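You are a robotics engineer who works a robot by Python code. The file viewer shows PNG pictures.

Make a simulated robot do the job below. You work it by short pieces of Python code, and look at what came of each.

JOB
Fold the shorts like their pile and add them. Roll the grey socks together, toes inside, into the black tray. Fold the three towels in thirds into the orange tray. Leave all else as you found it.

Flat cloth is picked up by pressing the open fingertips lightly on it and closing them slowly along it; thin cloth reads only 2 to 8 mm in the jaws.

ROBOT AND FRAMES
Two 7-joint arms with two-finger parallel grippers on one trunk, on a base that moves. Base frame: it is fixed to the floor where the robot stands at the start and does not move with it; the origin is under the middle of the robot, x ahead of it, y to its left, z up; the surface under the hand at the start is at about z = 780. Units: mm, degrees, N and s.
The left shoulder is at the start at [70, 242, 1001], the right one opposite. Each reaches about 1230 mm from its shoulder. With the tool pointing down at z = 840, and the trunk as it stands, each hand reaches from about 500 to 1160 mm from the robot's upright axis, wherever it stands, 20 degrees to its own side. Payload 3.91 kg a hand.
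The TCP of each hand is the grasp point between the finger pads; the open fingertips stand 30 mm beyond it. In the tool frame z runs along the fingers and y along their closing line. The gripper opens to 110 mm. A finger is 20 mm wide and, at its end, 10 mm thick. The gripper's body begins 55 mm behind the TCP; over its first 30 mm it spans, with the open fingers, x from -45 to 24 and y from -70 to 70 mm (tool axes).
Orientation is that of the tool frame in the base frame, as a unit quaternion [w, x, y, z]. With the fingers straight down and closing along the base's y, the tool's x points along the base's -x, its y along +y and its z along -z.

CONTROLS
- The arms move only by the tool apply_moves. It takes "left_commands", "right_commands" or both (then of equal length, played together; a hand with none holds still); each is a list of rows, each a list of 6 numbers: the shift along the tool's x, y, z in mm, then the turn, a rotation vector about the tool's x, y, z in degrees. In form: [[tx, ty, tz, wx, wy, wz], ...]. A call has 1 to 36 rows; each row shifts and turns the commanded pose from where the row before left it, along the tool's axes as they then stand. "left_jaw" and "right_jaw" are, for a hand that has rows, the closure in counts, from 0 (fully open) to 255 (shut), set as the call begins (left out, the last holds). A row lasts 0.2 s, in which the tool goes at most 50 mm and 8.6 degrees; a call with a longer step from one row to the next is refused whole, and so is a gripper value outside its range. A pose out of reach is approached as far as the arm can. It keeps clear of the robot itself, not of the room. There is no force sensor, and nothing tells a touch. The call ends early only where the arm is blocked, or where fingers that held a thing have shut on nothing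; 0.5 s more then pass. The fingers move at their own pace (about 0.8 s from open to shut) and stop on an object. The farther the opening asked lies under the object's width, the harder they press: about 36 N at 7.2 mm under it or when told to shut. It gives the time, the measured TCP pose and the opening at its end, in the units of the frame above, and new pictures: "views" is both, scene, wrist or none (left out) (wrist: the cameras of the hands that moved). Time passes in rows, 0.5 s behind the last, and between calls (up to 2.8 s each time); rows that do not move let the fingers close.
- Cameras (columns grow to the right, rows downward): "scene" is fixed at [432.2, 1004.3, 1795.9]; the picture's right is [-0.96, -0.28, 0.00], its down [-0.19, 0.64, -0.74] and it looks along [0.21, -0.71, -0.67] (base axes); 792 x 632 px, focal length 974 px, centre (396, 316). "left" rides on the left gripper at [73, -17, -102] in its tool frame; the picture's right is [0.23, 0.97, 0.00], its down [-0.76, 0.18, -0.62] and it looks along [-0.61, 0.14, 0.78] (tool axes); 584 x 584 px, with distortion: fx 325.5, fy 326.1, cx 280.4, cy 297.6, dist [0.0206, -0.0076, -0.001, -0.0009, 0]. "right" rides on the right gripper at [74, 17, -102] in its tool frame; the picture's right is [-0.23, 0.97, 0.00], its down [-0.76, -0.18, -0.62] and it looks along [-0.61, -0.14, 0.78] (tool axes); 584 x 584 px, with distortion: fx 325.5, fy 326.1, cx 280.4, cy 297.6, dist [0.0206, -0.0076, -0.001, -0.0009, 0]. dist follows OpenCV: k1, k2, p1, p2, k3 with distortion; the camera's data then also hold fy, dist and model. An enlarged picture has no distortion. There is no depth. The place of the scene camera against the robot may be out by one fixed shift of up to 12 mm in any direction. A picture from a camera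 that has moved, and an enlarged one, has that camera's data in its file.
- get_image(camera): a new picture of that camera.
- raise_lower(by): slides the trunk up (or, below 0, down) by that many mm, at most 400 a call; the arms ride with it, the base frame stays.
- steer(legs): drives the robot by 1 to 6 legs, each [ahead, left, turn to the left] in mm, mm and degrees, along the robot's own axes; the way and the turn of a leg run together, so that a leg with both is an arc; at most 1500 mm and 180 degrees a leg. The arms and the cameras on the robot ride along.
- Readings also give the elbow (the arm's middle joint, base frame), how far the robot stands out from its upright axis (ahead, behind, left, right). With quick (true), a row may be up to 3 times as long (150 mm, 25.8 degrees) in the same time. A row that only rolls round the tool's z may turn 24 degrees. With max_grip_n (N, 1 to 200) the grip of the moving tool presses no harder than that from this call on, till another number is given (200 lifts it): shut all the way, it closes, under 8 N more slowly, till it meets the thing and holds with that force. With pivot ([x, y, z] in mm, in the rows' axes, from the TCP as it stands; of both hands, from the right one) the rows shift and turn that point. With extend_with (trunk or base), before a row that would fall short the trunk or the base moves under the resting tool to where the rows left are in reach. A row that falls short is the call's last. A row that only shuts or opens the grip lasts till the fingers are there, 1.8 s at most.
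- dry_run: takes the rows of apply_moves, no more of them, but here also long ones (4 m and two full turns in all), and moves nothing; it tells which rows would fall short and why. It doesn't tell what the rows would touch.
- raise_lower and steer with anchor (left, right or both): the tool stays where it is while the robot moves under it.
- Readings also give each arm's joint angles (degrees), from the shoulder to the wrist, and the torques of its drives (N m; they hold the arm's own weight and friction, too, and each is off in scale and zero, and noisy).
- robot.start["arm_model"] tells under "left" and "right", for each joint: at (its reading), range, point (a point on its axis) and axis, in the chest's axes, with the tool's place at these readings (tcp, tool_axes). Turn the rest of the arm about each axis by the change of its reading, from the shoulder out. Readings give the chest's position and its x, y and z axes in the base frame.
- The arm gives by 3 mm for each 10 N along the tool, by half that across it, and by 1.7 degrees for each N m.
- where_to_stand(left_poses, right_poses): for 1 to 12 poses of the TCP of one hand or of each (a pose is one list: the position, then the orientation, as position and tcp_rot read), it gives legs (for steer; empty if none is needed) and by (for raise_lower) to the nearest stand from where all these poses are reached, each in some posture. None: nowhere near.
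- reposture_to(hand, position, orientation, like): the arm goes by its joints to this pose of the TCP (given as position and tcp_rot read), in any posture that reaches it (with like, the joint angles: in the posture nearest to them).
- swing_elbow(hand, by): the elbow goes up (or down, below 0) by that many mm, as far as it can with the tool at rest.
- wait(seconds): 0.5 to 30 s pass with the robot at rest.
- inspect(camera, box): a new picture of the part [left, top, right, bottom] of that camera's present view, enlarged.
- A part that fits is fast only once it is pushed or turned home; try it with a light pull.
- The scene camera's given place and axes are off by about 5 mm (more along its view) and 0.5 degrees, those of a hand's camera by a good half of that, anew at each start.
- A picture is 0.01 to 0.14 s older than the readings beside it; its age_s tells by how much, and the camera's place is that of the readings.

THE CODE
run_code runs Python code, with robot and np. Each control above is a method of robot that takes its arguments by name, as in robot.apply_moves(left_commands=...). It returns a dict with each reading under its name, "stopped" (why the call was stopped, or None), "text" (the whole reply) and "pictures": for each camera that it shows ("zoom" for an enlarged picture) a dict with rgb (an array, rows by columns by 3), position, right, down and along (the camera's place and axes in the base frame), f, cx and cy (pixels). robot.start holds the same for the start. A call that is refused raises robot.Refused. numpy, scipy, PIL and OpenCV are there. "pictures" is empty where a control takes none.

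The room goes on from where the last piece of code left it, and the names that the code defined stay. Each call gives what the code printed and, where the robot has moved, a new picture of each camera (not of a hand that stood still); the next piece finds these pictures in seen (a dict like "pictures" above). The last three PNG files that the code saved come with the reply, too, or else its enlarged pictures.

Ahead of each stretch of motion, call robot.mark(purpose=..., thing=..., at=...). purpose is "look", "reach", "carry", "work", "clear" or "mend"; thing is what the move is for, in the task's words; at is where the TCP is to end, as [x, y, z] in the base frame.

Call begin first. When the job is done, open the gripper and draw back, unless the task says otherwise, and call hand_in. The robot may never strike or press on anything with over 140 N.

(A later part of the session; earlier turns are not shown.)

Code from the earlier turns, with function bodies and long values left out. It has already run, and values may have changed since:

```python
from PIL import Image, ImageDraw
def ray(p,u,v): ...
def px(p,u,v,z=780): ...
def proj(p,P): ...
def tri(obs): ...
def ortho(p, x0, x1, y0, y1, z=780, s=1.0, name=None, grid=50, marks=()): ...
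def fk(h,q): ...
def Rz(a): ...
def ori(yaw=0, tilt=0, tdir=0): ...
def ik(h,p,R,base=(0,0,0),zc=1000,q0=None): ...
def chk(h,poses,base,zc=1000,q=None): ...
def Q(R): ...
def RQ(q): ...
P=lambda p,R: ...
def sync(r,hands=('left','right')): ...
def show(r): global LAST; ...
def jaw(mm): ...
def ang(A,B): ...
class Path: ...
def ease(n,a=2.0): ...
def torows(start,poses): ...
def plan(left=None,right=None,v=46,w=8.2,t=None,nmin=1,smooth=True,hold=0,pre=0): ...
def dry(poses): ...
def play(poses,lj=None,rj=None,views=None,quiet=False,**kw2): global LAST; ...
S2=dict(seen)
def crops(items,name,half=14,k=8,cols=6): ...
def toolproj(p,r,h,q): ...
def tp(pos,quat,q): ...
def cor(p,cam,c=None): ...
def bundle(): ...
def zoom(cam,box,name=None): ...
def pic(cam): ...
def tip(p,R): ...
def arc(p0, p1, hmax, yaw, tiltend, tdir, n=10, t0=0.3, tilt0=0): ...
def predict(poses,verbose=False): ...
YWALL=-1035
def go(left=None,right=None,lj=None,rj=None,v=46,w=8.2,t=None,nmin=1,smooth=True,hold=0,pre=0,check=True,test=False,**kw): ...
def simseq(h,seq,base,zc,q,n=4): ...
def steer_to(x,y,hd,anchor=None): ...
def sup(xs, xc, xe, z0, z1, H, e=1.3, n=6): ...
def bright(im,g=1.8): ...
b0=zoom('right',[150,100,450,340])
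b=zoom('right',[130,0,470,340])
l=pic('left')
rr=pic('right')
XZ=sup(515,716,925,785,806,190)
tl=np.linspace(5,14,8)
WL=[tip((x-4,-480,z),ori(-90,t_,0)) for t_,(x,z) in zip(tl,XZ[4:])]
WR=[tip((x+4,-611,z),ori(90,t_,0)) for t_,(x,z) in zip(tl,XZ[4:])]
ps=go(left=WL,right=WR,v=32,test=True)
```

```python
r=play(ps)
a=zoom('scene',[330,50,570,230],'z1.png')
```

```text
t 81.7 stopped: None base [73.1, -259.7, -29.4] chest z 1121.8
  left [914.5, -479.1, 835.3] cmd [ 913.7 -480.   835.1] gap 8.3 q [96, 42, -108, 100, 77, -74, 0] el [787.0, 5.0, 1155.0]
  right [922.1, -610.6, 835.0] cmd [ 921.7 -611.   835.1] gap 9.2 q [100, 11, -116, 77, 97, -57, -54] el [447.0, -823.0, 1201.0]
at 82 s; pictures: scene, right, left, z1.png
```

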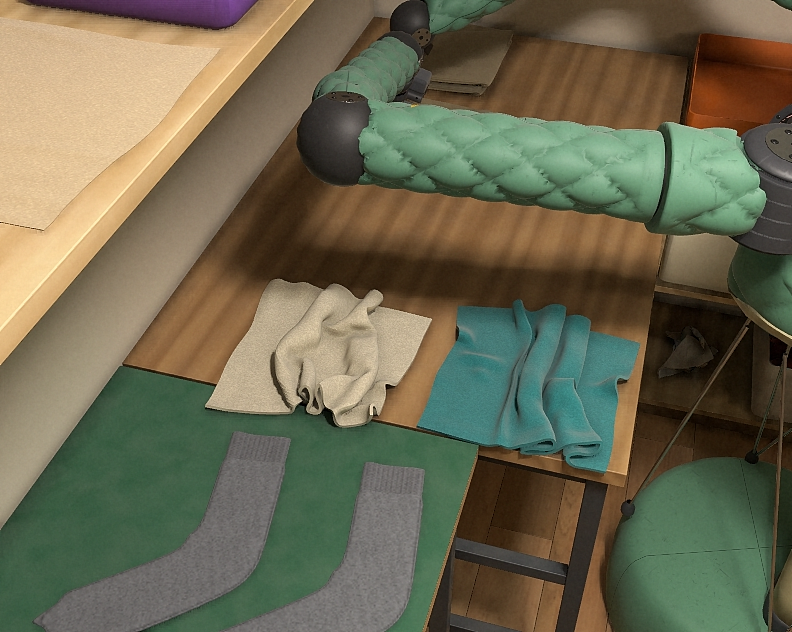

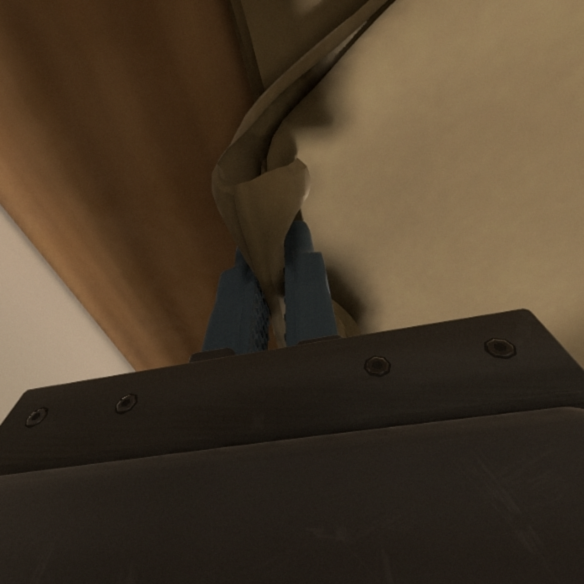

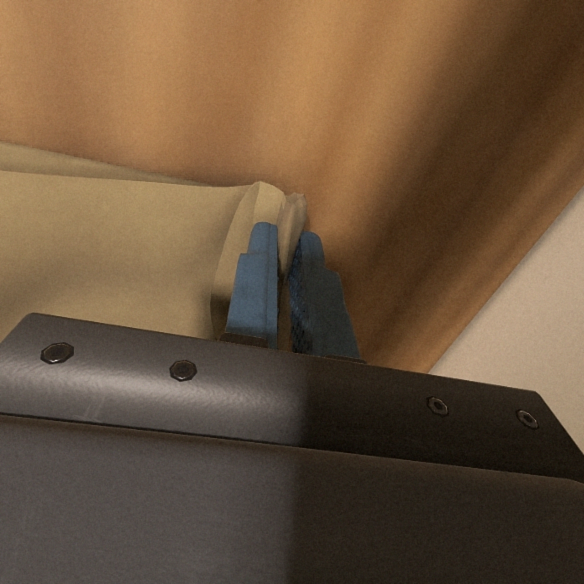

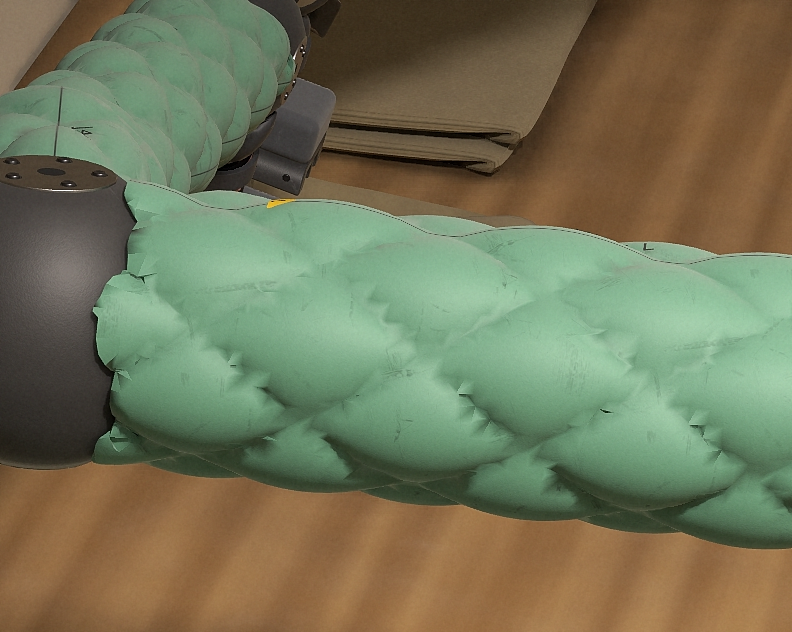

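```python
print(px(a,535,222,795).round())
robot.mark(purpose='clear',thing='shorts',at=[905,-611,848])
r=go(left=[tip((915,-481,826),ori(-90,22,0))],right=[tip((921,-612,826),ori(90,22,0))],lj=84,rj=84,v=12,hold=1)
a=zoom('left',[120,100,440,380]); b=zoom('right',[130,60,450,380])
Image.fromarray(np.hstack([a['rgb'],bright(b['rgb'])])).save('z.png')
```

```text
[ 743. -735.  795.]
 pred left elbow y 0.0 1.0 x max 794.0 z min 1153.0 err 0.0 end q [98, 42, -110, 104, 70, -76, 6] end el [7.93e+02 1.00e+00 1.16e+03]
 pred right elbow y -847.0 -837.0 x max 445.0 z min 1199.0 err 0.0 end q [102, 13, -118, 83, 90, -50, -47] end el [ 435. -847. 1210.]
t 83.4 stopped: None base [73.1, -259.7, -29.4] chest z 1121.3
  left [904.2, -480.0, 853.5] cmd [ 903.8 -481.   853.8] gap 84.4 q [98, 42, -109, 104, 69, -76, 6] el [786.0, 7.0, 1168.0]
  right [910.2, -612.2, 853.8] cmd [ 909.8 -612.   853.8] gap 84.2 q [103, 14, -118, 84, 90, -50, -46] el [426.0, -843.0, 1224.0]
at 84 s; pictures: scene, right, left, z.png
```

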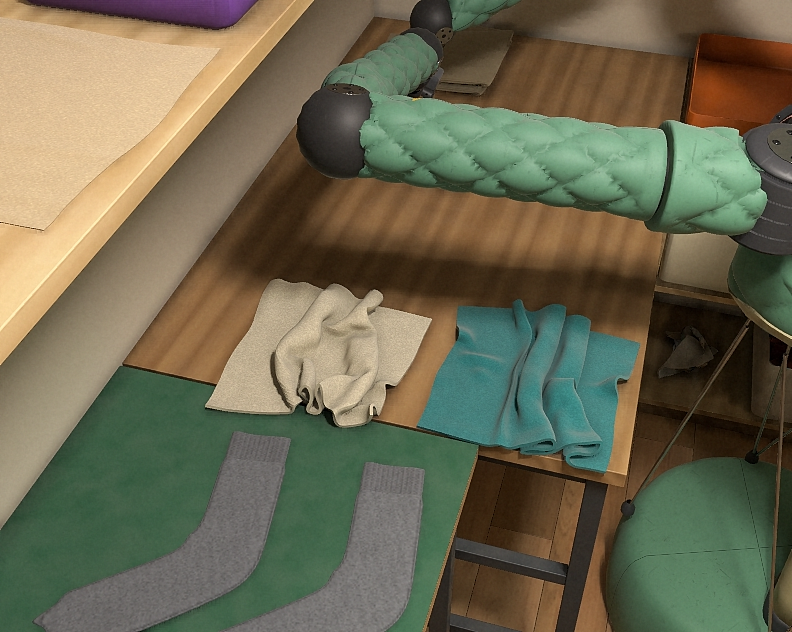

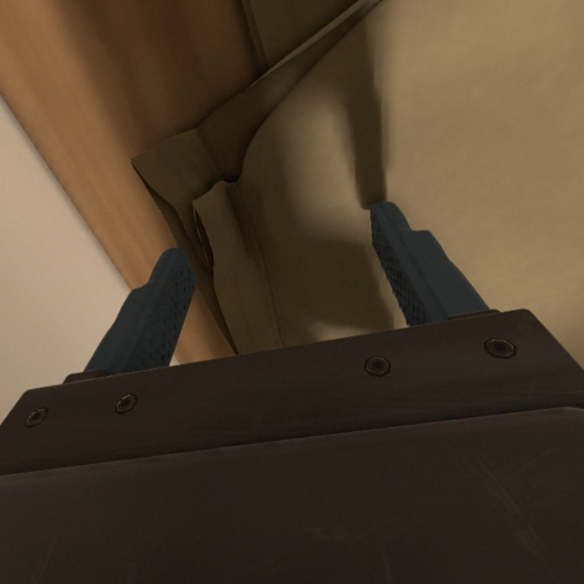

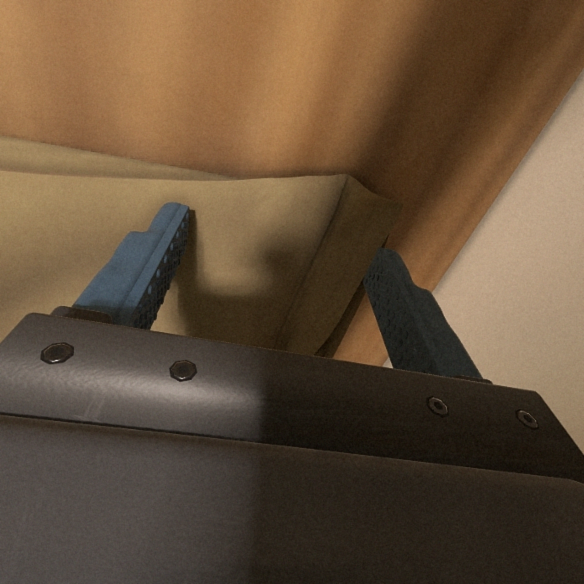

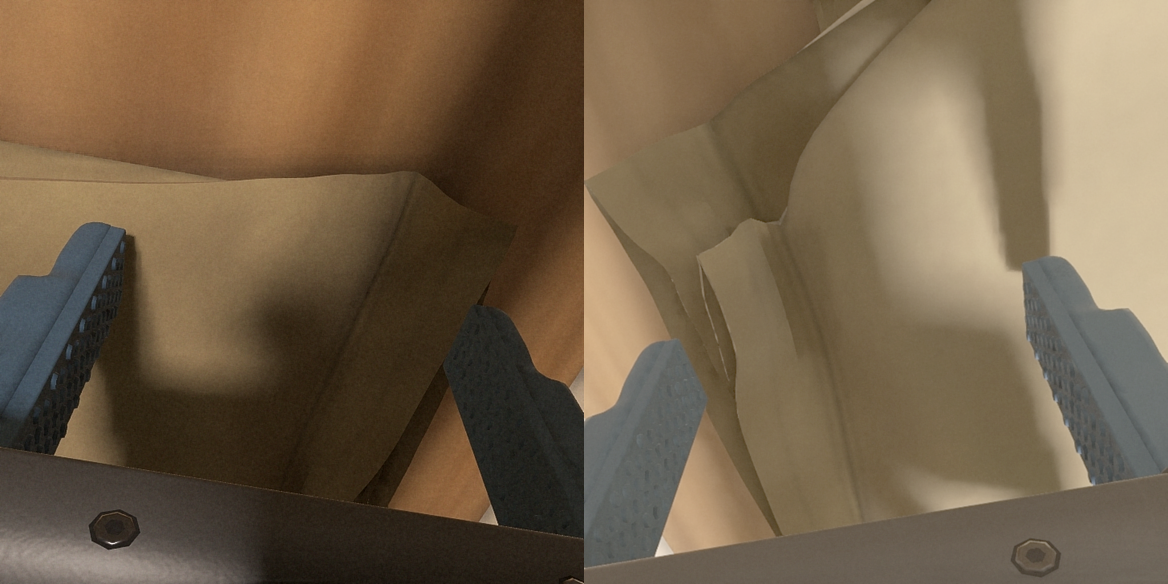

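```python
robot.mark(purpose='reach',thing='shorts',at=[760,-690,930])
r=go(left=[((880,-481,900),ori(-90,16,0)),((765,-487,930),ori(-90,8,0))],right=[((885,-625,900),ori(90,16,0)),((765,-690,930),ori(90,8,0))],t=[0,.35,1])
l=pic('left'); rr=pic('right')
A=ortho(l,680,1040,-800,-400,z=792,s=1.7,grid=50); B=ortho(rr,680,1040,-800,-400,z=792,s=1.7,grid=50)
Image.fromarray(np.hstack([A,B])).save('o2.png')
```

```text
pred left elbow y 3.0 11.0 x max 793.0 z min 1162.0 err 0.0 end q [101, 43, -104, 115, 88, -83, 11] end el [ 789.    6. 1190.]
 pred right elbow y -928.0 -847.0 x max 433.0 z min 1216.0 err 0.0 end q [110, 27, -117, 98, 102, -64, -54] end el [ 326. -928. 1272.]
t 85.5 stopped: None base [73.2, -259.7, -29.4] chest z 1120.8
  left [765.2, -486.7, 929.5] cmd [ 765. -487.  930.] gap 84.4 q [102, 42, -104, 115, 87, -83, 12] el [781.0, 10.0, 1200.0]
  right [765.1, -690.8, 930.2] cmd [ 765. -690.  930.] gap 84.2 q [111, 27, -118, 99, 101, -64, -53] el [316.0, -925.0, 1284.0]
at 86 s; pictures: scene, right, left, o2.png
```

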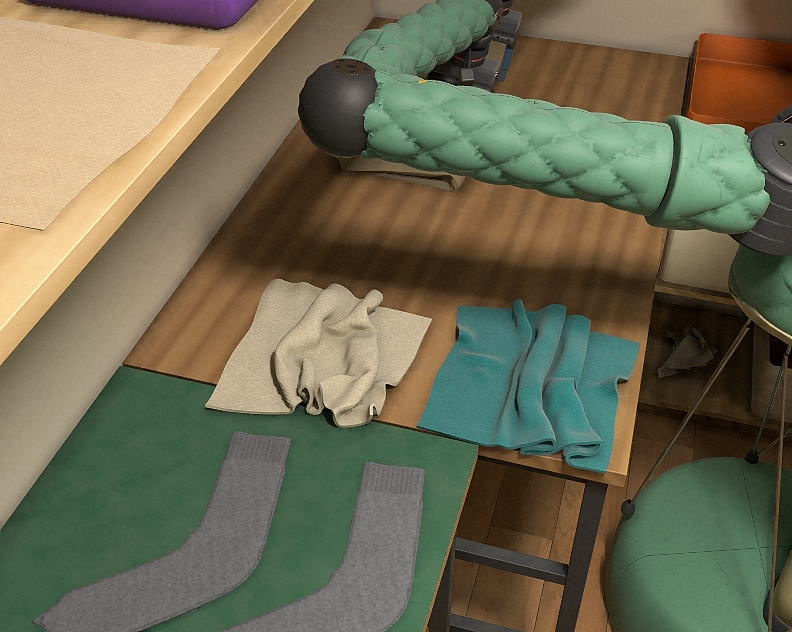

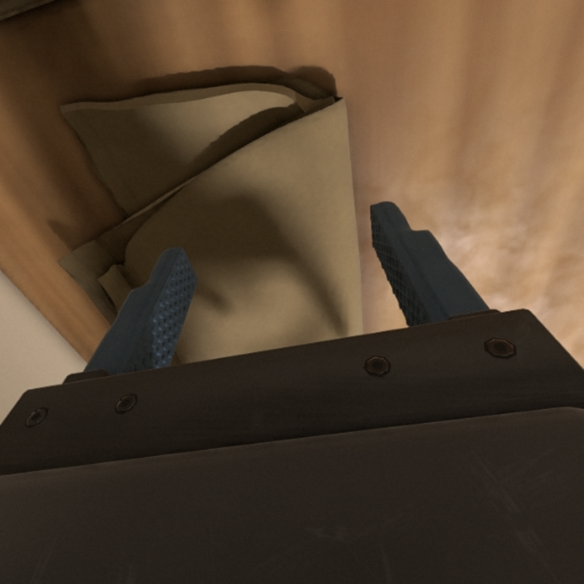

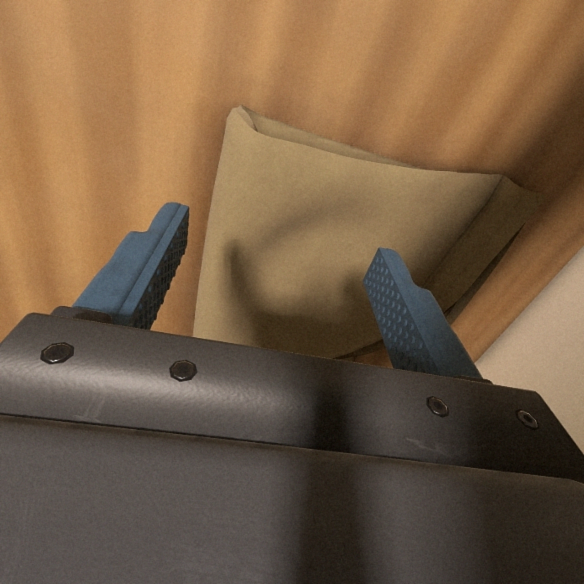

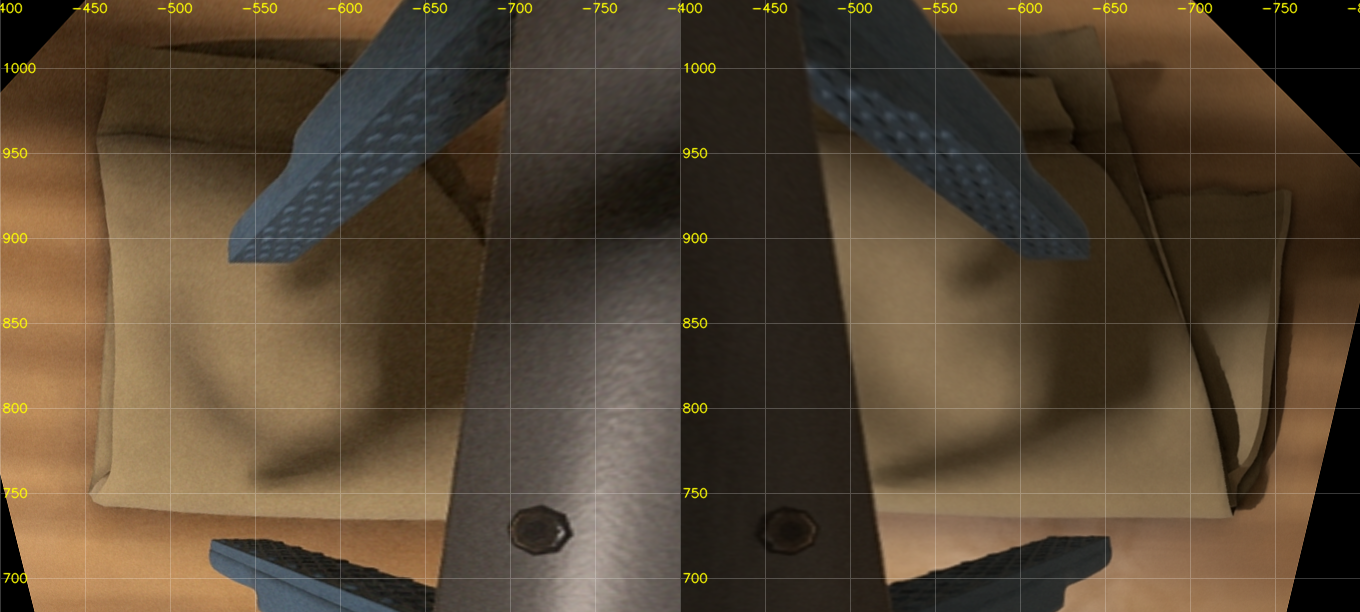

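```python
s2=cor(S2['scene'],'scene')
print('camera extent',[px(s2,665,161,z).round() for z in(995,1010,1025)])
robot.mark(purpose='reach',thing='shorts',at=[770,-662,810])
r=go(left=[tip((764,-482,835),ori(-90,8,0)),tip((764,-482,800),ori(-90,8,0)),tip((764,-482,782),ori(-90,8,0))],
     right=[tip((758,-662,835),ori(90,8,0)),tip((758,-662,800),ori(90,8,0)),tip((758,-662,782),ori(90,8,0))],lj=57,rj=57,t=[0,.38,.68,1],v=32)
a0=zoom('left',[170,110,410,350]); b0=zoom('right',[170,110,410,350])
r=go(left=[tip((783,-482,782),ori(-90,22,0))],right=[tip((777,-662,782),ori(90,22,0))],lj=0,rj=0,nmin=3,hold=2,check=False,max_grip_n=30)
a=zoom('left',[170,110,410,350]); b=zoom('right',[170,110,410,350])
Image.fromarray(np.vstack([np.hstack([a0['rgb'],bright(b0['rgb'])]),np.hstack([a['rgb'],bright(b['rgb'])])])).save('z.png')
```

```text
camera extent [array([ 399., -315.,  995.]), array([ 399., -290., 1010.]), array([ 400., -265., 1025.])]
 pred left elbow y -4.0 6.0 x max 796.0 z min 1135.0 err 0.0 end q [94, 42, -109, 114, 79, -76, 14] end el [ 796.   -4. 1135.]
 pred right elbow y -927.0 -920.0 x max 359.0 z min 1220.0 err 0.0 end q [104, 24, -122, 99, 94, -57, -47] end el [ 359. -920. 1220.]
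t 87.1 stopped: None base [73.1, -259.7, -29.4] chest z 1121.2
  left [760.1, -481.8, 814.6] cmd [ 759.8 -482.   811.7] gap 57.5 q [94, 42, -108, 114, 78, -76, 14] el [788.0, 1.0, 1142.0]
  right [753.9, -662.4, 815.0] cmd [ 753.8 -662.   811.7] gap 56.6 q [105, 24, -122, 100, 94, -57, -47] el [351.0, -915.0, 1232.0]
t 89.3 stopped: None base [73.2, -259.8, -29.4] chest z 1121.0
  left [771.1, -483.4, 814.7] cmd [ 771.8 -482.   809.8] gap 13.1 q [96, 40, -112, 117, 64, -79, 22] el [790.0, -14.0, 1153.0]
  right [764.5, -662.9, 814.0] cmd [ 765.8 -662.   809.8] gap 12.7 q [104, 27, -123, 104, 77, -47, -36] el [334.0, -930.0, 1227.0]
at 90 s; pictures: scene, right, left, z.png
```

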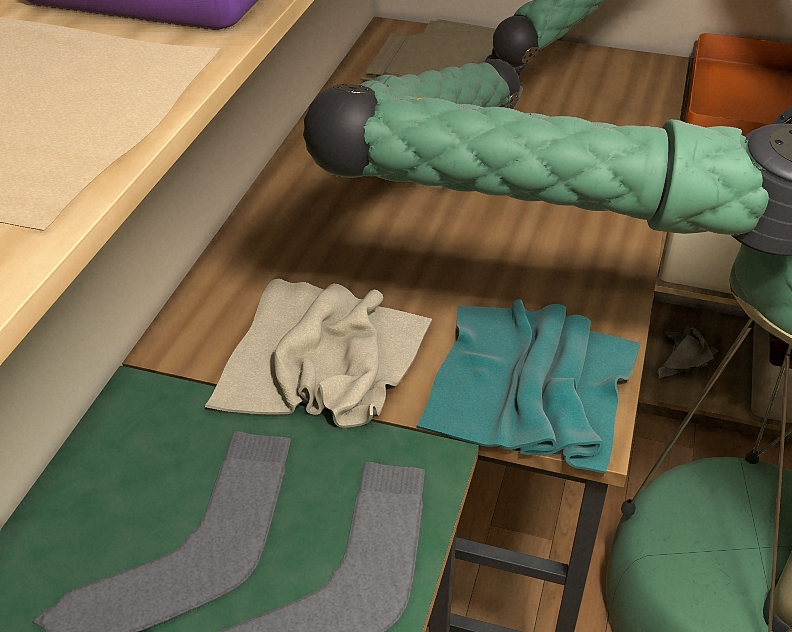

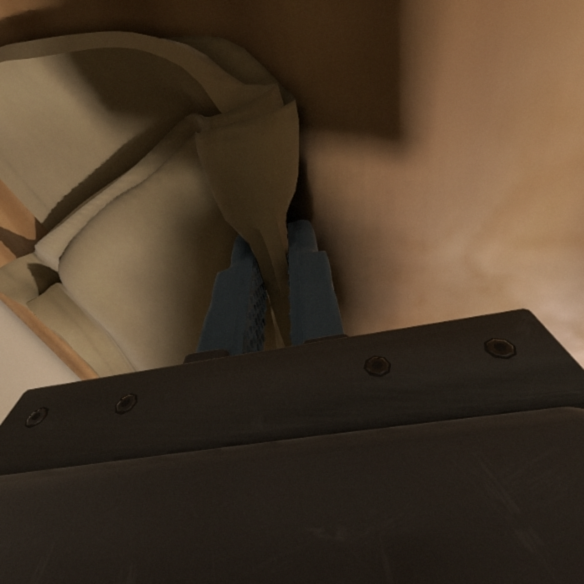

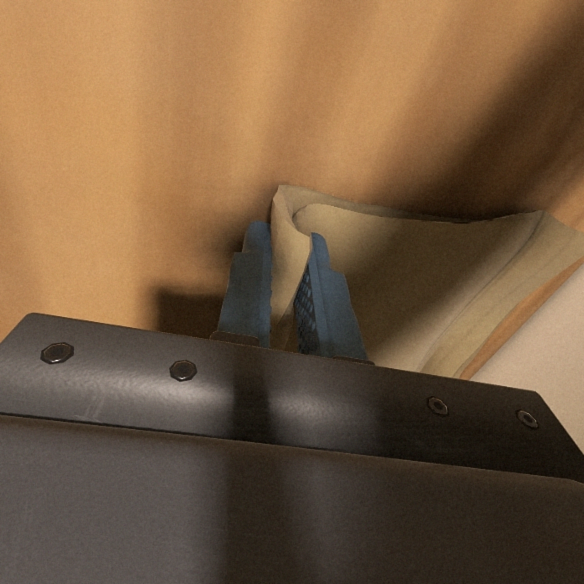

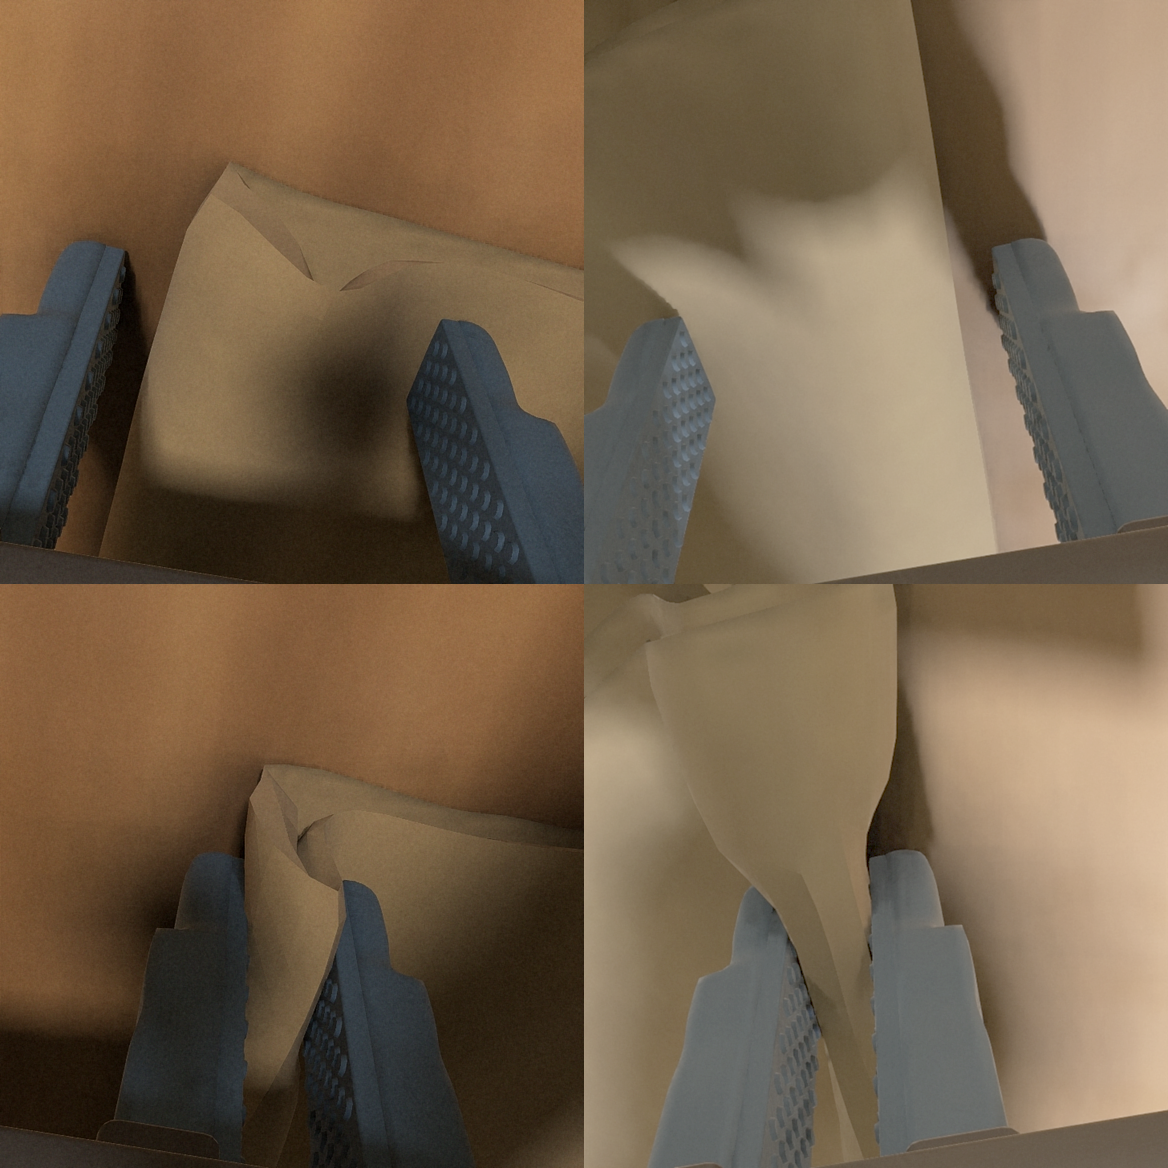

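```python
robot.mark(purpose='carry',thing='shorts',at=[800,-1015,860])
def two(x,dy,z,tl,yl=-482,yr=-662): return tip((x+3,yl+dy,z),ori(-90,tl,0)),tip((x-3,yr+dy,z),ori(90,tl,0))
W=[two(815,0,880,28),two(880,0,985,34),two(905,-25,1062,38)]
r=go(left=[w[0] for w in W],right=[w[1] for w in W],v=36)
```

```text
pred left elbow y -16.0 13.0 x max 796.0 z min 1149.0 err 0.0 end q [113, 40, -106, 108, 69, -88, 7] end el [ 771.   -8. 1276.]
 pred right elbow y -934.0 -909.0 x max 341.0 z min 1220.0 err 0.0 end q [115, 25, -112, 92, 88, -49, -48] end el [ 326. -911. 1311.]
t 92.8 stopped: None base [73.1, -259.7, -29.4] chest z 1120.8
  left [889.8, -506.6, 1085.2] cmd [ 889.5 -507.  1085.6] gap 8.3 q [113, 40, -105, 108, 68, -88, 7] el [764.0, -1.0, 1282.0]
  right [882.9, -687.1, 1085.7] cmd [ 883.5 -687.  1085.6] gap 11.7 q [115, 26, -112, 93, 86, -48, -47] el [314.0, -909.0, 1324.0]
at 93 s; pictures: scene, right, left
```

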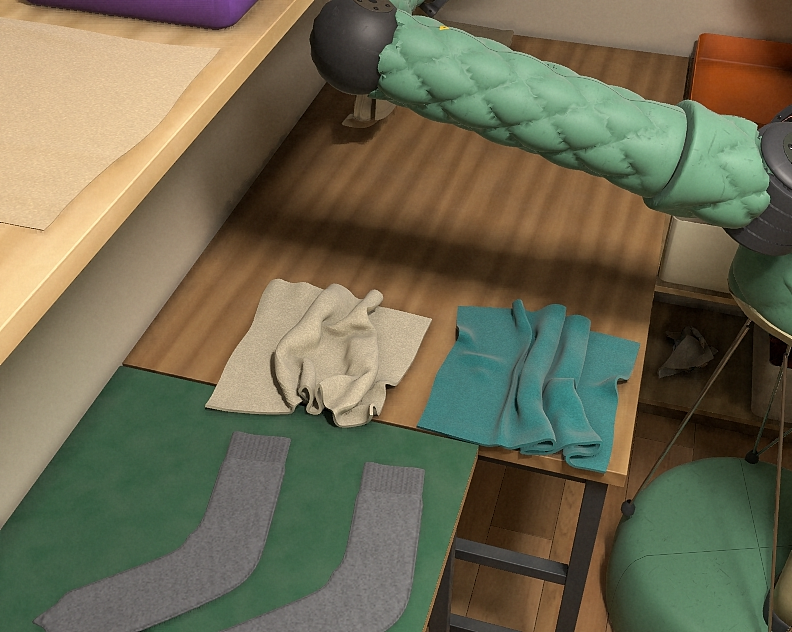

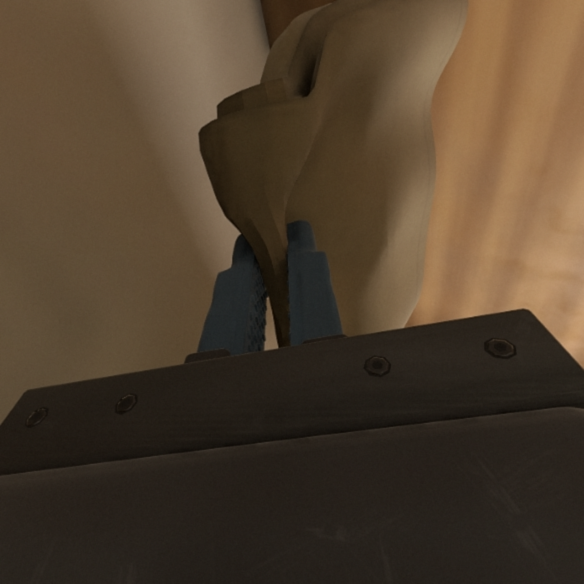

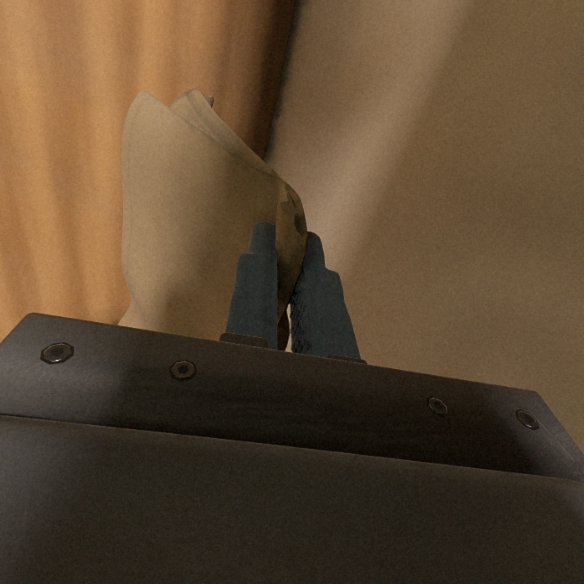

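```python
l=pic('left'); rr=pic('right'); s=pic('scene')
def atx(p,u,v,x): o,d=ray(p,u,v); return (o+d*(x-o[0])/d[0]).round()
print(l['position'],rr['position'])
for p,u,v in((l,583,470),(l,583,200),(l,583,0),(rr,0,460),(rr,0,200),(rr,0,0)):
    print([atx(p,u,v,x) for x in(950,1000,1050,1115)])
print('counter lower edge',[atx(s,0,365,x) for x in(900,950,1000,1050,1115)])
print('counter upper edge',[atx(s,0,325,x) for x in(900,950,1000,1050,1115)])
a=zoom('scene',[300,60,420,160],'z1.png')
a=zoom('scene',[0,150,240,390],'z2.png')
```

```text
[ 813.09311075 -434.23411162 1153.17371916] [ 806.75034033 -759.80500933 1155.03432293]
[array([ 950., -526., 1193.]), array([1000., -560., 1208.]), array([1050., -594., 1222.]), array([1115., -637., 1241.])]
[array([ 950., -451., 1138.]), array([1000., -457., 1132.]), array([1050., -463., 1127.]), array([1115., -471., 1119.])]
[array([ 950., -408., 1106.]), array([1000., -399., 1089.]), array([1050., -389., 1072.]), array([1115., -377., 1050.])]
[array([ 950., -659., 1191.]), array([1000., -623., 1203.]), array([1050., -588., 1215.]), array([1115., -542., 1231.])]
[array([ 950., -739., 1134.]), array([1000., -731., 1126.]), array([1050., -724., 1119.]), array([1115., -714., 1109.])]
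[array([ 950., -785., 1100.]), array([1000., -794., 1081.]), array([1050., -803., 1062.]), array([1115., -815., 1037.])]
counter lower edge [array([ 900.,  556., 1242.]), array([ 950.,  507., 1183.]), array([1000.,  459., 1124.]), array([1050.,  411., 1065.]), array([1115.,  349.,  989.])]
counter upper edge [array([ 900.,  541., 1273.]), array([ 950.,  491., 1218.]), array([1000.,  442., 1162.]), array([1050.,  392., 1106.]), array([1115.,  327., 1034.])]
at 96 s; pictures: z1.png, z2.png
```

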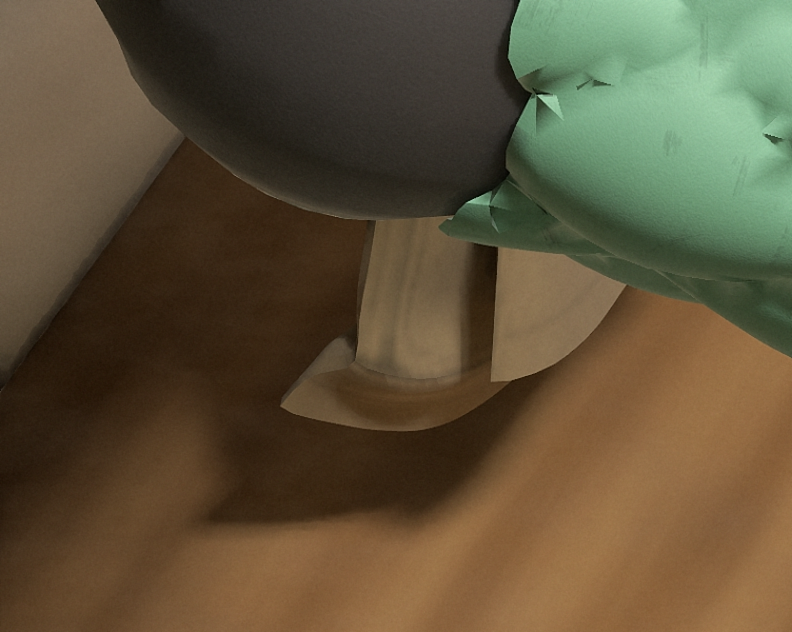

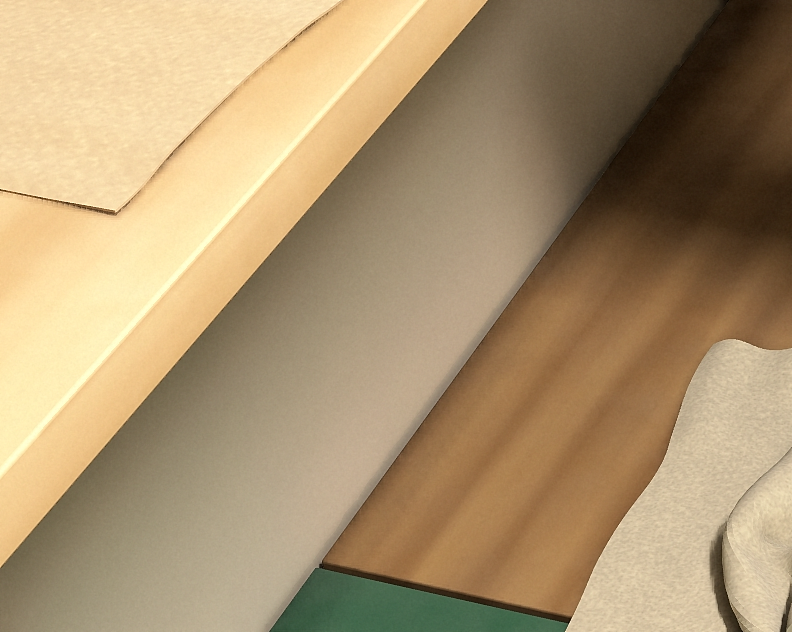

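```python
a=zoom('scene',[300,60,420,160]); c=zoom('left',[100,60,340,300],'z2.png'); b=zoom('right',[180,0,480,300]); Image.fromarray(bright(b['rgb'])).save('z3.png')
def aty(p,u,v,y): o,d=ray(p,u,v); return (o+d*(y-o[1])/d[1]).round()
print('waist corner',[aty(a,280,405,y) for y in(-470,-485,-500)])
print('hem corner',[aty(a,492,381,y) for y in(-480,-500,-520)])
print(tri([(a,492,381),(l,143,91)]),tri([(a,280,405),(l,213,98)]),tri([(a,420,430),(l,195,90)]))
```

```text
waist corner [array([ 972., -470.,  877.]), array([ 978., -485.,  867.]), array([ 983., -500.,  858.])]
hem corner [array([ 911., -480.,  889.]), array([ 917., -500.,  877.]), array([ 924., -520.,  865.])]
(array([ 913.00208614, -487.71309177,  884.15388116]), [0.4, 0.4]) (array([ 979.47377686, -489.66679382,  864.34017984]), [0.0, 0.0]) (array([ 944.87931828, -483.59304801,  872.23889811]), [11.8, 11.8])
at 96 s; pictures: z2.png, z3.png
```

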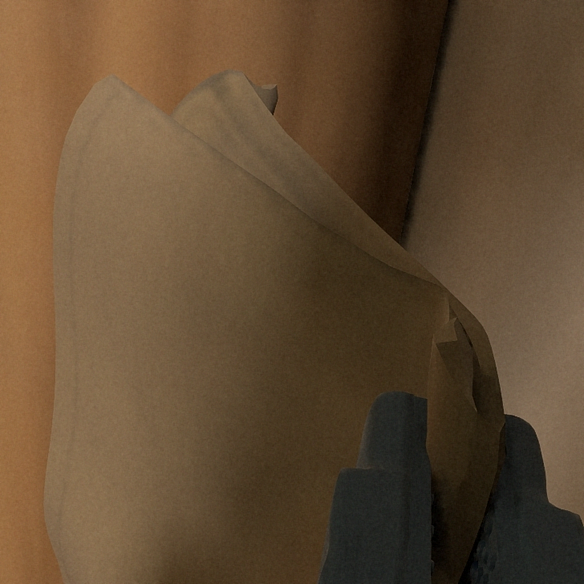

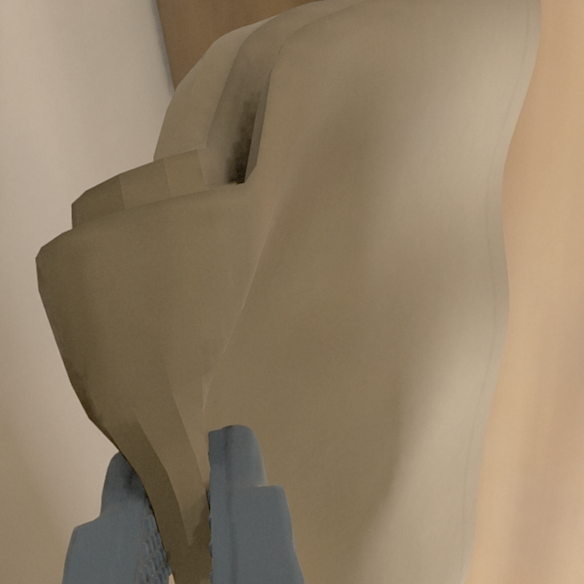

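```python
def shelfgap(P,rad):
    P=np.atleast_2d(P); d=(432+0.845*(1796-P[:,2])-P[:,0])/1.309
    return np.maximum(d-rad,1344-P[:,2]-rad).min()
def go(left=None,right=None,lj=None,rj=None,v=46,w=8.2,t=None,nmin=1,smooth=True,hold=0,pre=0,check=True,test=False,**kw):
    poses=plan(left,right,v,w,t,nmin,smooth,hold,pre)
    if check:
        o=predict(poses); tx=dry(poses)
        sg=min(min(shelfgap(o[h][:,:3],65),shelfgap(np.array([p-190*R[:,2] for p,R in poses[h]]),50)) for h in o)
        if test: print(len(next(iter(poses.values()))),'rows;',tx,'shelf gap',round(sg)); return poses
        if 'every row is in reach' not in tx:
            print('DRY:',tx); raise RuntimeError('dry run')
        if 'right' in o and o['right'][:,1].min()<YWALL: raise RuntimeError('elbow near wall')
        if sg<5: raise RuntimeError('near shelf %.0f'%sg)
    return play(poses,lj,rj,**kw)
W=[two(935,-190,1052,38),two(975,-347,1028,38)]
ps=go(left=[w[0] for w in W],right=[w[1] for w in W],v=32,test=True)
```

```text
pred left elbow y -343.0 -15.0 x max 777.0 z min 1223.0 err 0.0 end q [102, 4, -104, 58, 70, -81, -5] end el [ 725. -343. 1223.]
 pred right elbow y -949.0 -913.0 x max 341.0 z min 1199.0 err 0.0 end q [101, 27, -104, 54, 106, -51, -95] end el [ 341. -939. 1199.]
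13 rows; every row is in reach shelf gap 8
at 96 s; pictures: scene
```

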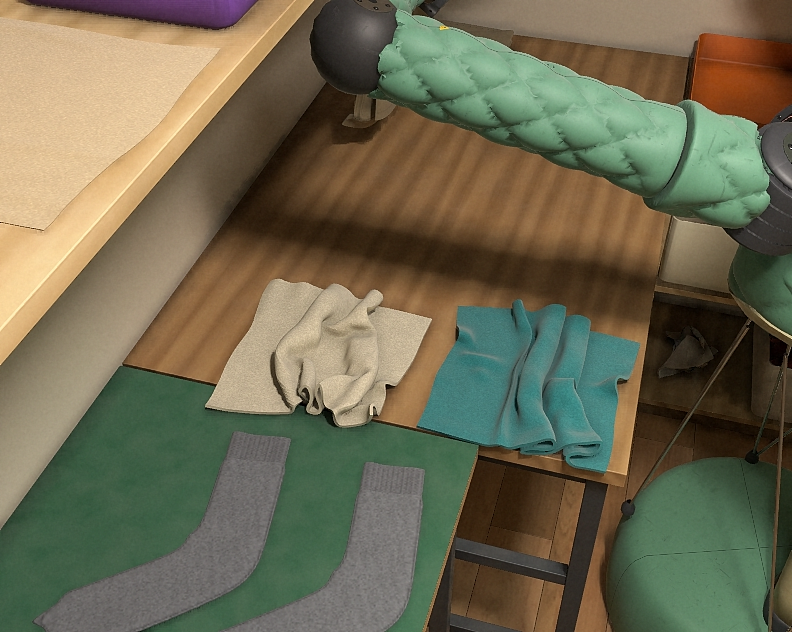

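```python
W=[two(920,-150,1040,38),two(975,-347,1028,38)]
r=go(left=[w[0] for w in W],right=[w[1] for w in W],v=30,hold=1)
a=zoom('scene',[330,0,550,150],'z1.png')
```

```text
pred left elbow y -343.0 -15.0 x max 779.0 z min 1223.0 err 0.0 end q [102, 4, -104, 58, 70, -81, -5] end el [ 725. -343. 1223.]
 pred right elbow y -954.0 -914.0 x max 341.0 z min 1199.0 err 0.0 end q [101, 27, -104, 54, 106, -51, -95] end el [ 341. -939. 1199.]
t 100.0 stopped: None base [73.1, -259.8, -29.4] chest z 1120.5
  left [959.9, -828.2, 1052.2] cmd [ 959.5 -829.  1051.6] gap 8.3 q [103, 5, -104, 59, 69, -81, -4] el [720.0, -330.0, 1236.0]
  right [953.5, -1008.5, 1051.8] cmd [  953.5 -1009.   1051.6] gap 11.7 q [102, 28, -105, 56, 106, -50, -94] el [327.0, -937.0, 1217.0]
at 100 s; pictures: scene, right, left, z1.png
```

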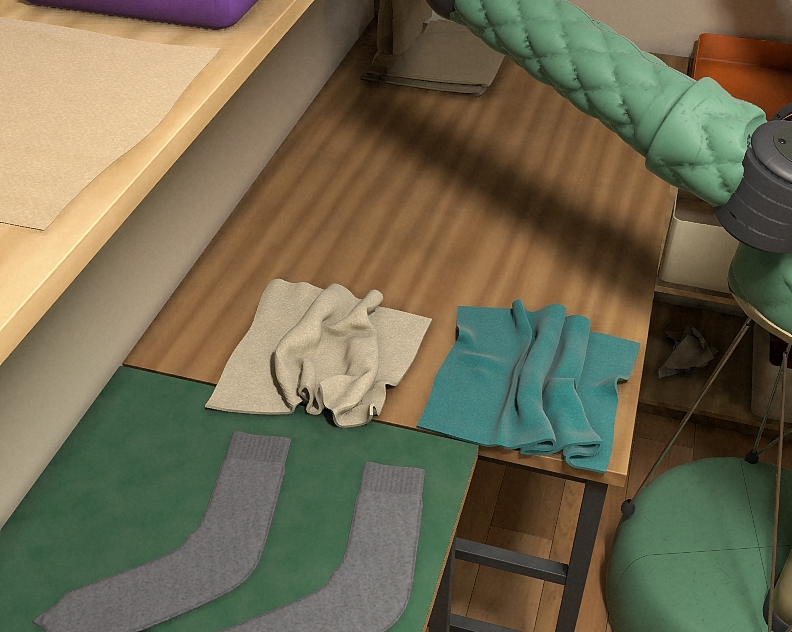

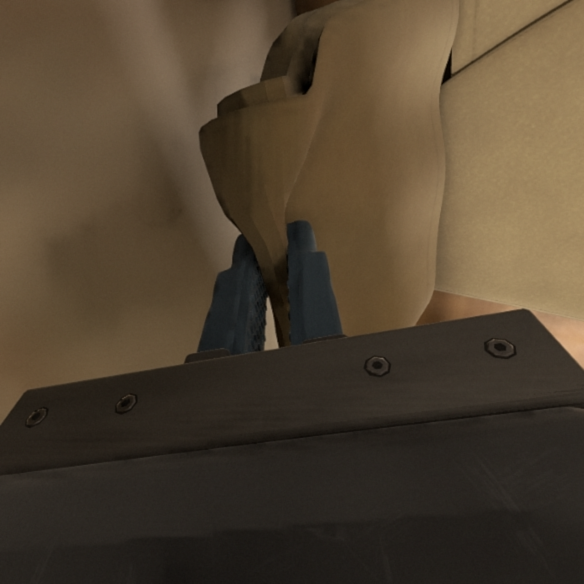

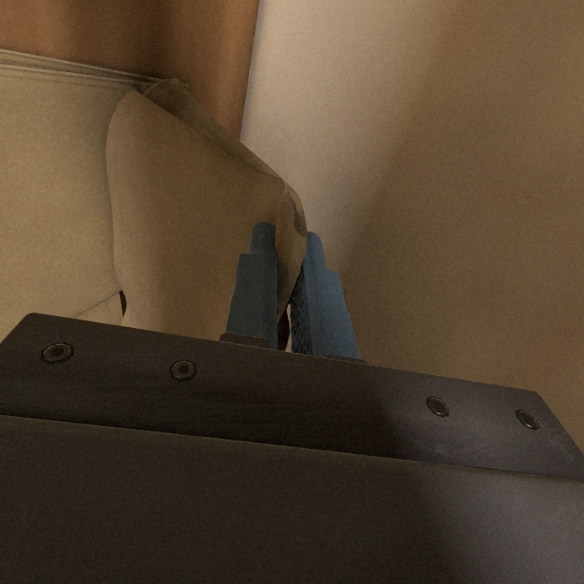

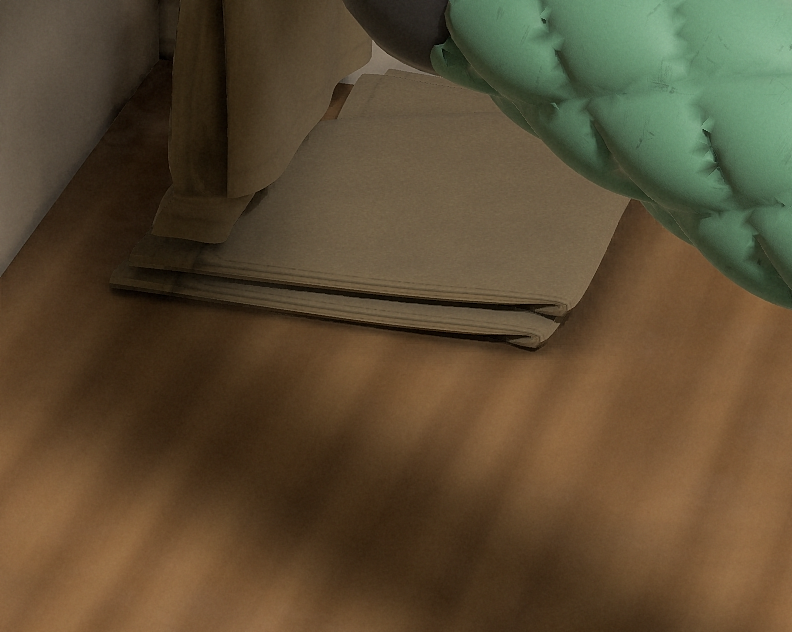

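```python
c=zoom('left',[80,30,240,150],'z2.png'); l=pic('left')
print('held corner',[aty(a,151,232,y) for y in(-800,-810,-820)])
print('bend',[aty(a,222,242,y) for y in(-800,-810,-820)], 'hem',[aty(a,228,197,y) for y in(-800,-810,-820)])
print('pile corner',[px(a,130,265,z).round() for z in(798,803)],'pile fold',[px(a,572,310,z).round() for z in(800,806)])
```

```text
held corner [array([1019., -800.,  827.]), array([1022., -810.,  822.]), array([1026., -820.,  817.])]
bend [array([ 976., -800.,  827.]), array([ 979., -810.,  822.]), array([ 982., -820.,  816.])] hem [array([ 972., -800.,  856.]), array([ 975., -810.,  851.]), array([ 978., -820.,  846.])]
pile corner [array([1036., -811.,  798.]), array([1033., -802.,  803.])] pile fold [array([ 770., -828.,  800.]), array([ 768., -816.,  806.])]
at 101 s; pictures: z2.png
```

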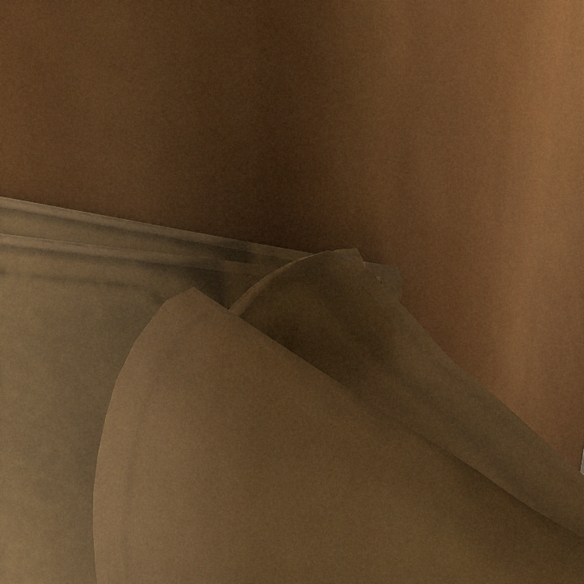

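```python
robot.mark(purpose='carry',thing='shorts',at=[772,-1010,848])
W=[two(991,-348,1011,38),two(968,-348,981,39),two(880,-349,906,44),two(794,-350,829,48)]
r=go(left=[w[0] for w in W],right=[w[1] for w in W],v=26)
a=zoom('scene',[330,0,550,150],'z1.png')
```

```text
pred left elbow y -371.0 -340.0 x max 733.0 z min 1152.0 err 0.0 end q [95, 1, -113, 80, 54, -86, 26] end el [ 720. -371. 1152.]
 pred right elbow y -1035.0 -927.0 x max 359.0 z min 1135.0 err 0.0 end q [96, 50, -114, 88, 81, -24, -73] end el [  153. -1035.  1135.]
t 104.1 stopped: None base [73.1, -259.7, -29.4] chest z 1121.1
  left [774.3, -832.0, 849.1] cmd [ 774.7 -832.   849.1] gap 8.1 q [96, 1, -114, 81, 55, -86, 27] el [712.0, -365.0, 1168.0]
  right [767.8, -1012.3, 849.6] cmd [  768.7 -1012.    849.1] gap 11.7 q [97, 50, -114, 89, 79, -24, -70] el [146.0, -1030.0, 1149.0]
at 104 s; pictures: scene, right, left, z1.png
```

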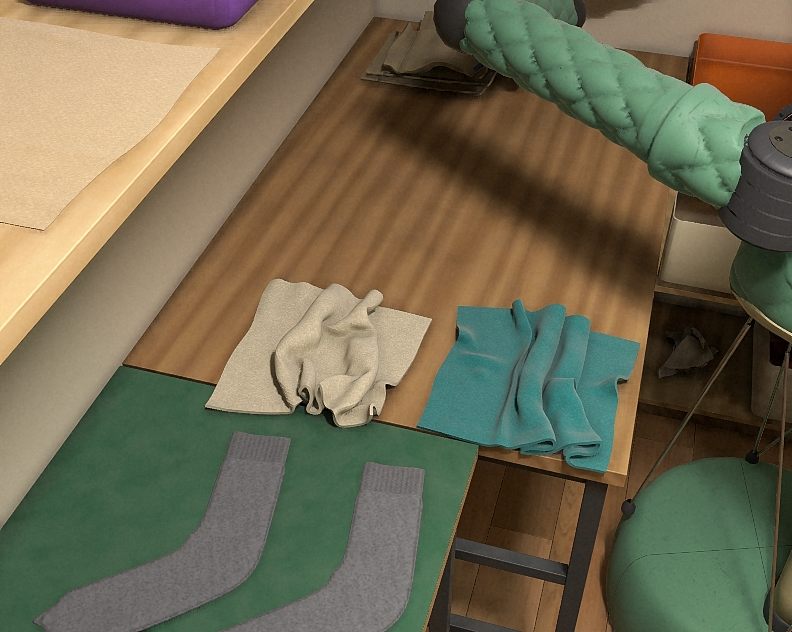

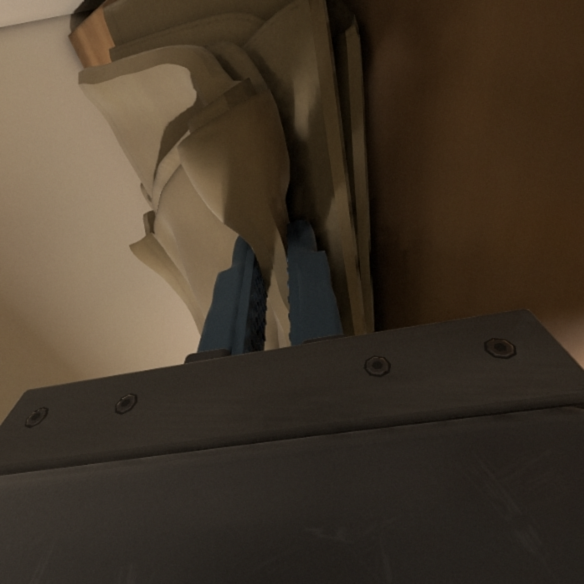

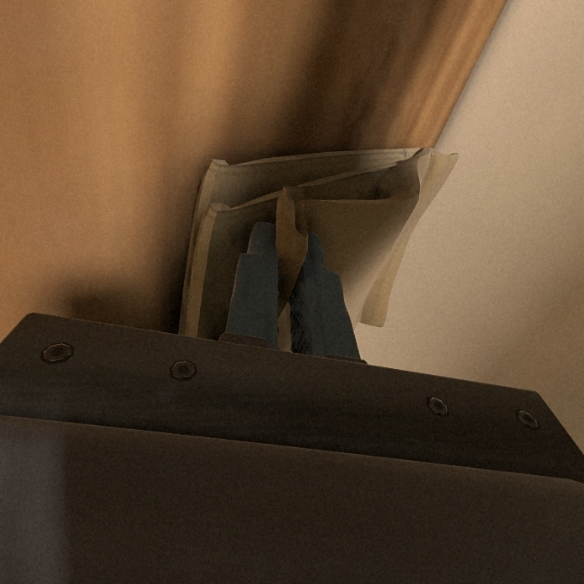

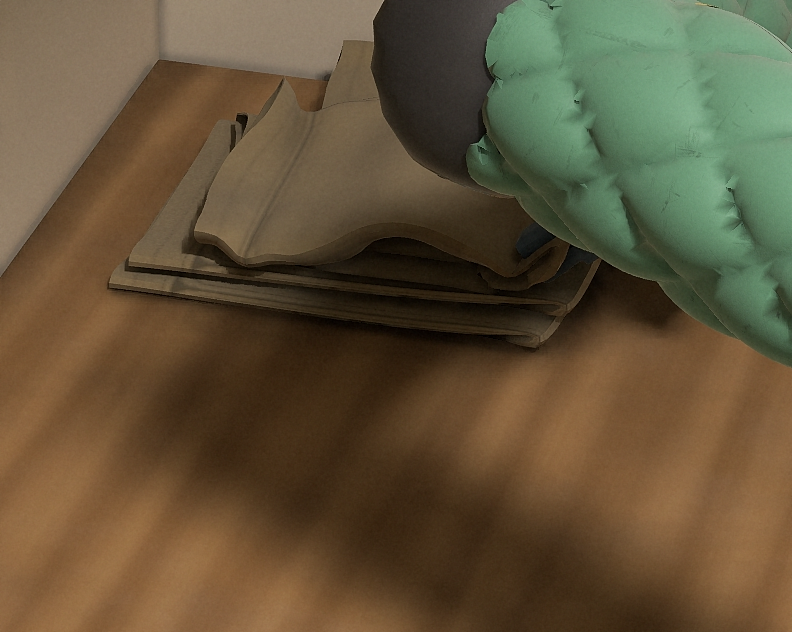

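```python
a=zoom('scene',[360,10,500,110]); Image.fromarray(bright(a['rgb'])).save('z1.png')
c=zoom('left',[170,100,480,380]); b=zoom('right',[50,0,400,350]); Image.fromarray(bright(c['rgb'])).save('z2.png'); Image.fromarray(bright(b['rgb'])).save('z3.png')
```

```text
at 104 s; pictures: z1.png, z2.png, z3.png
```

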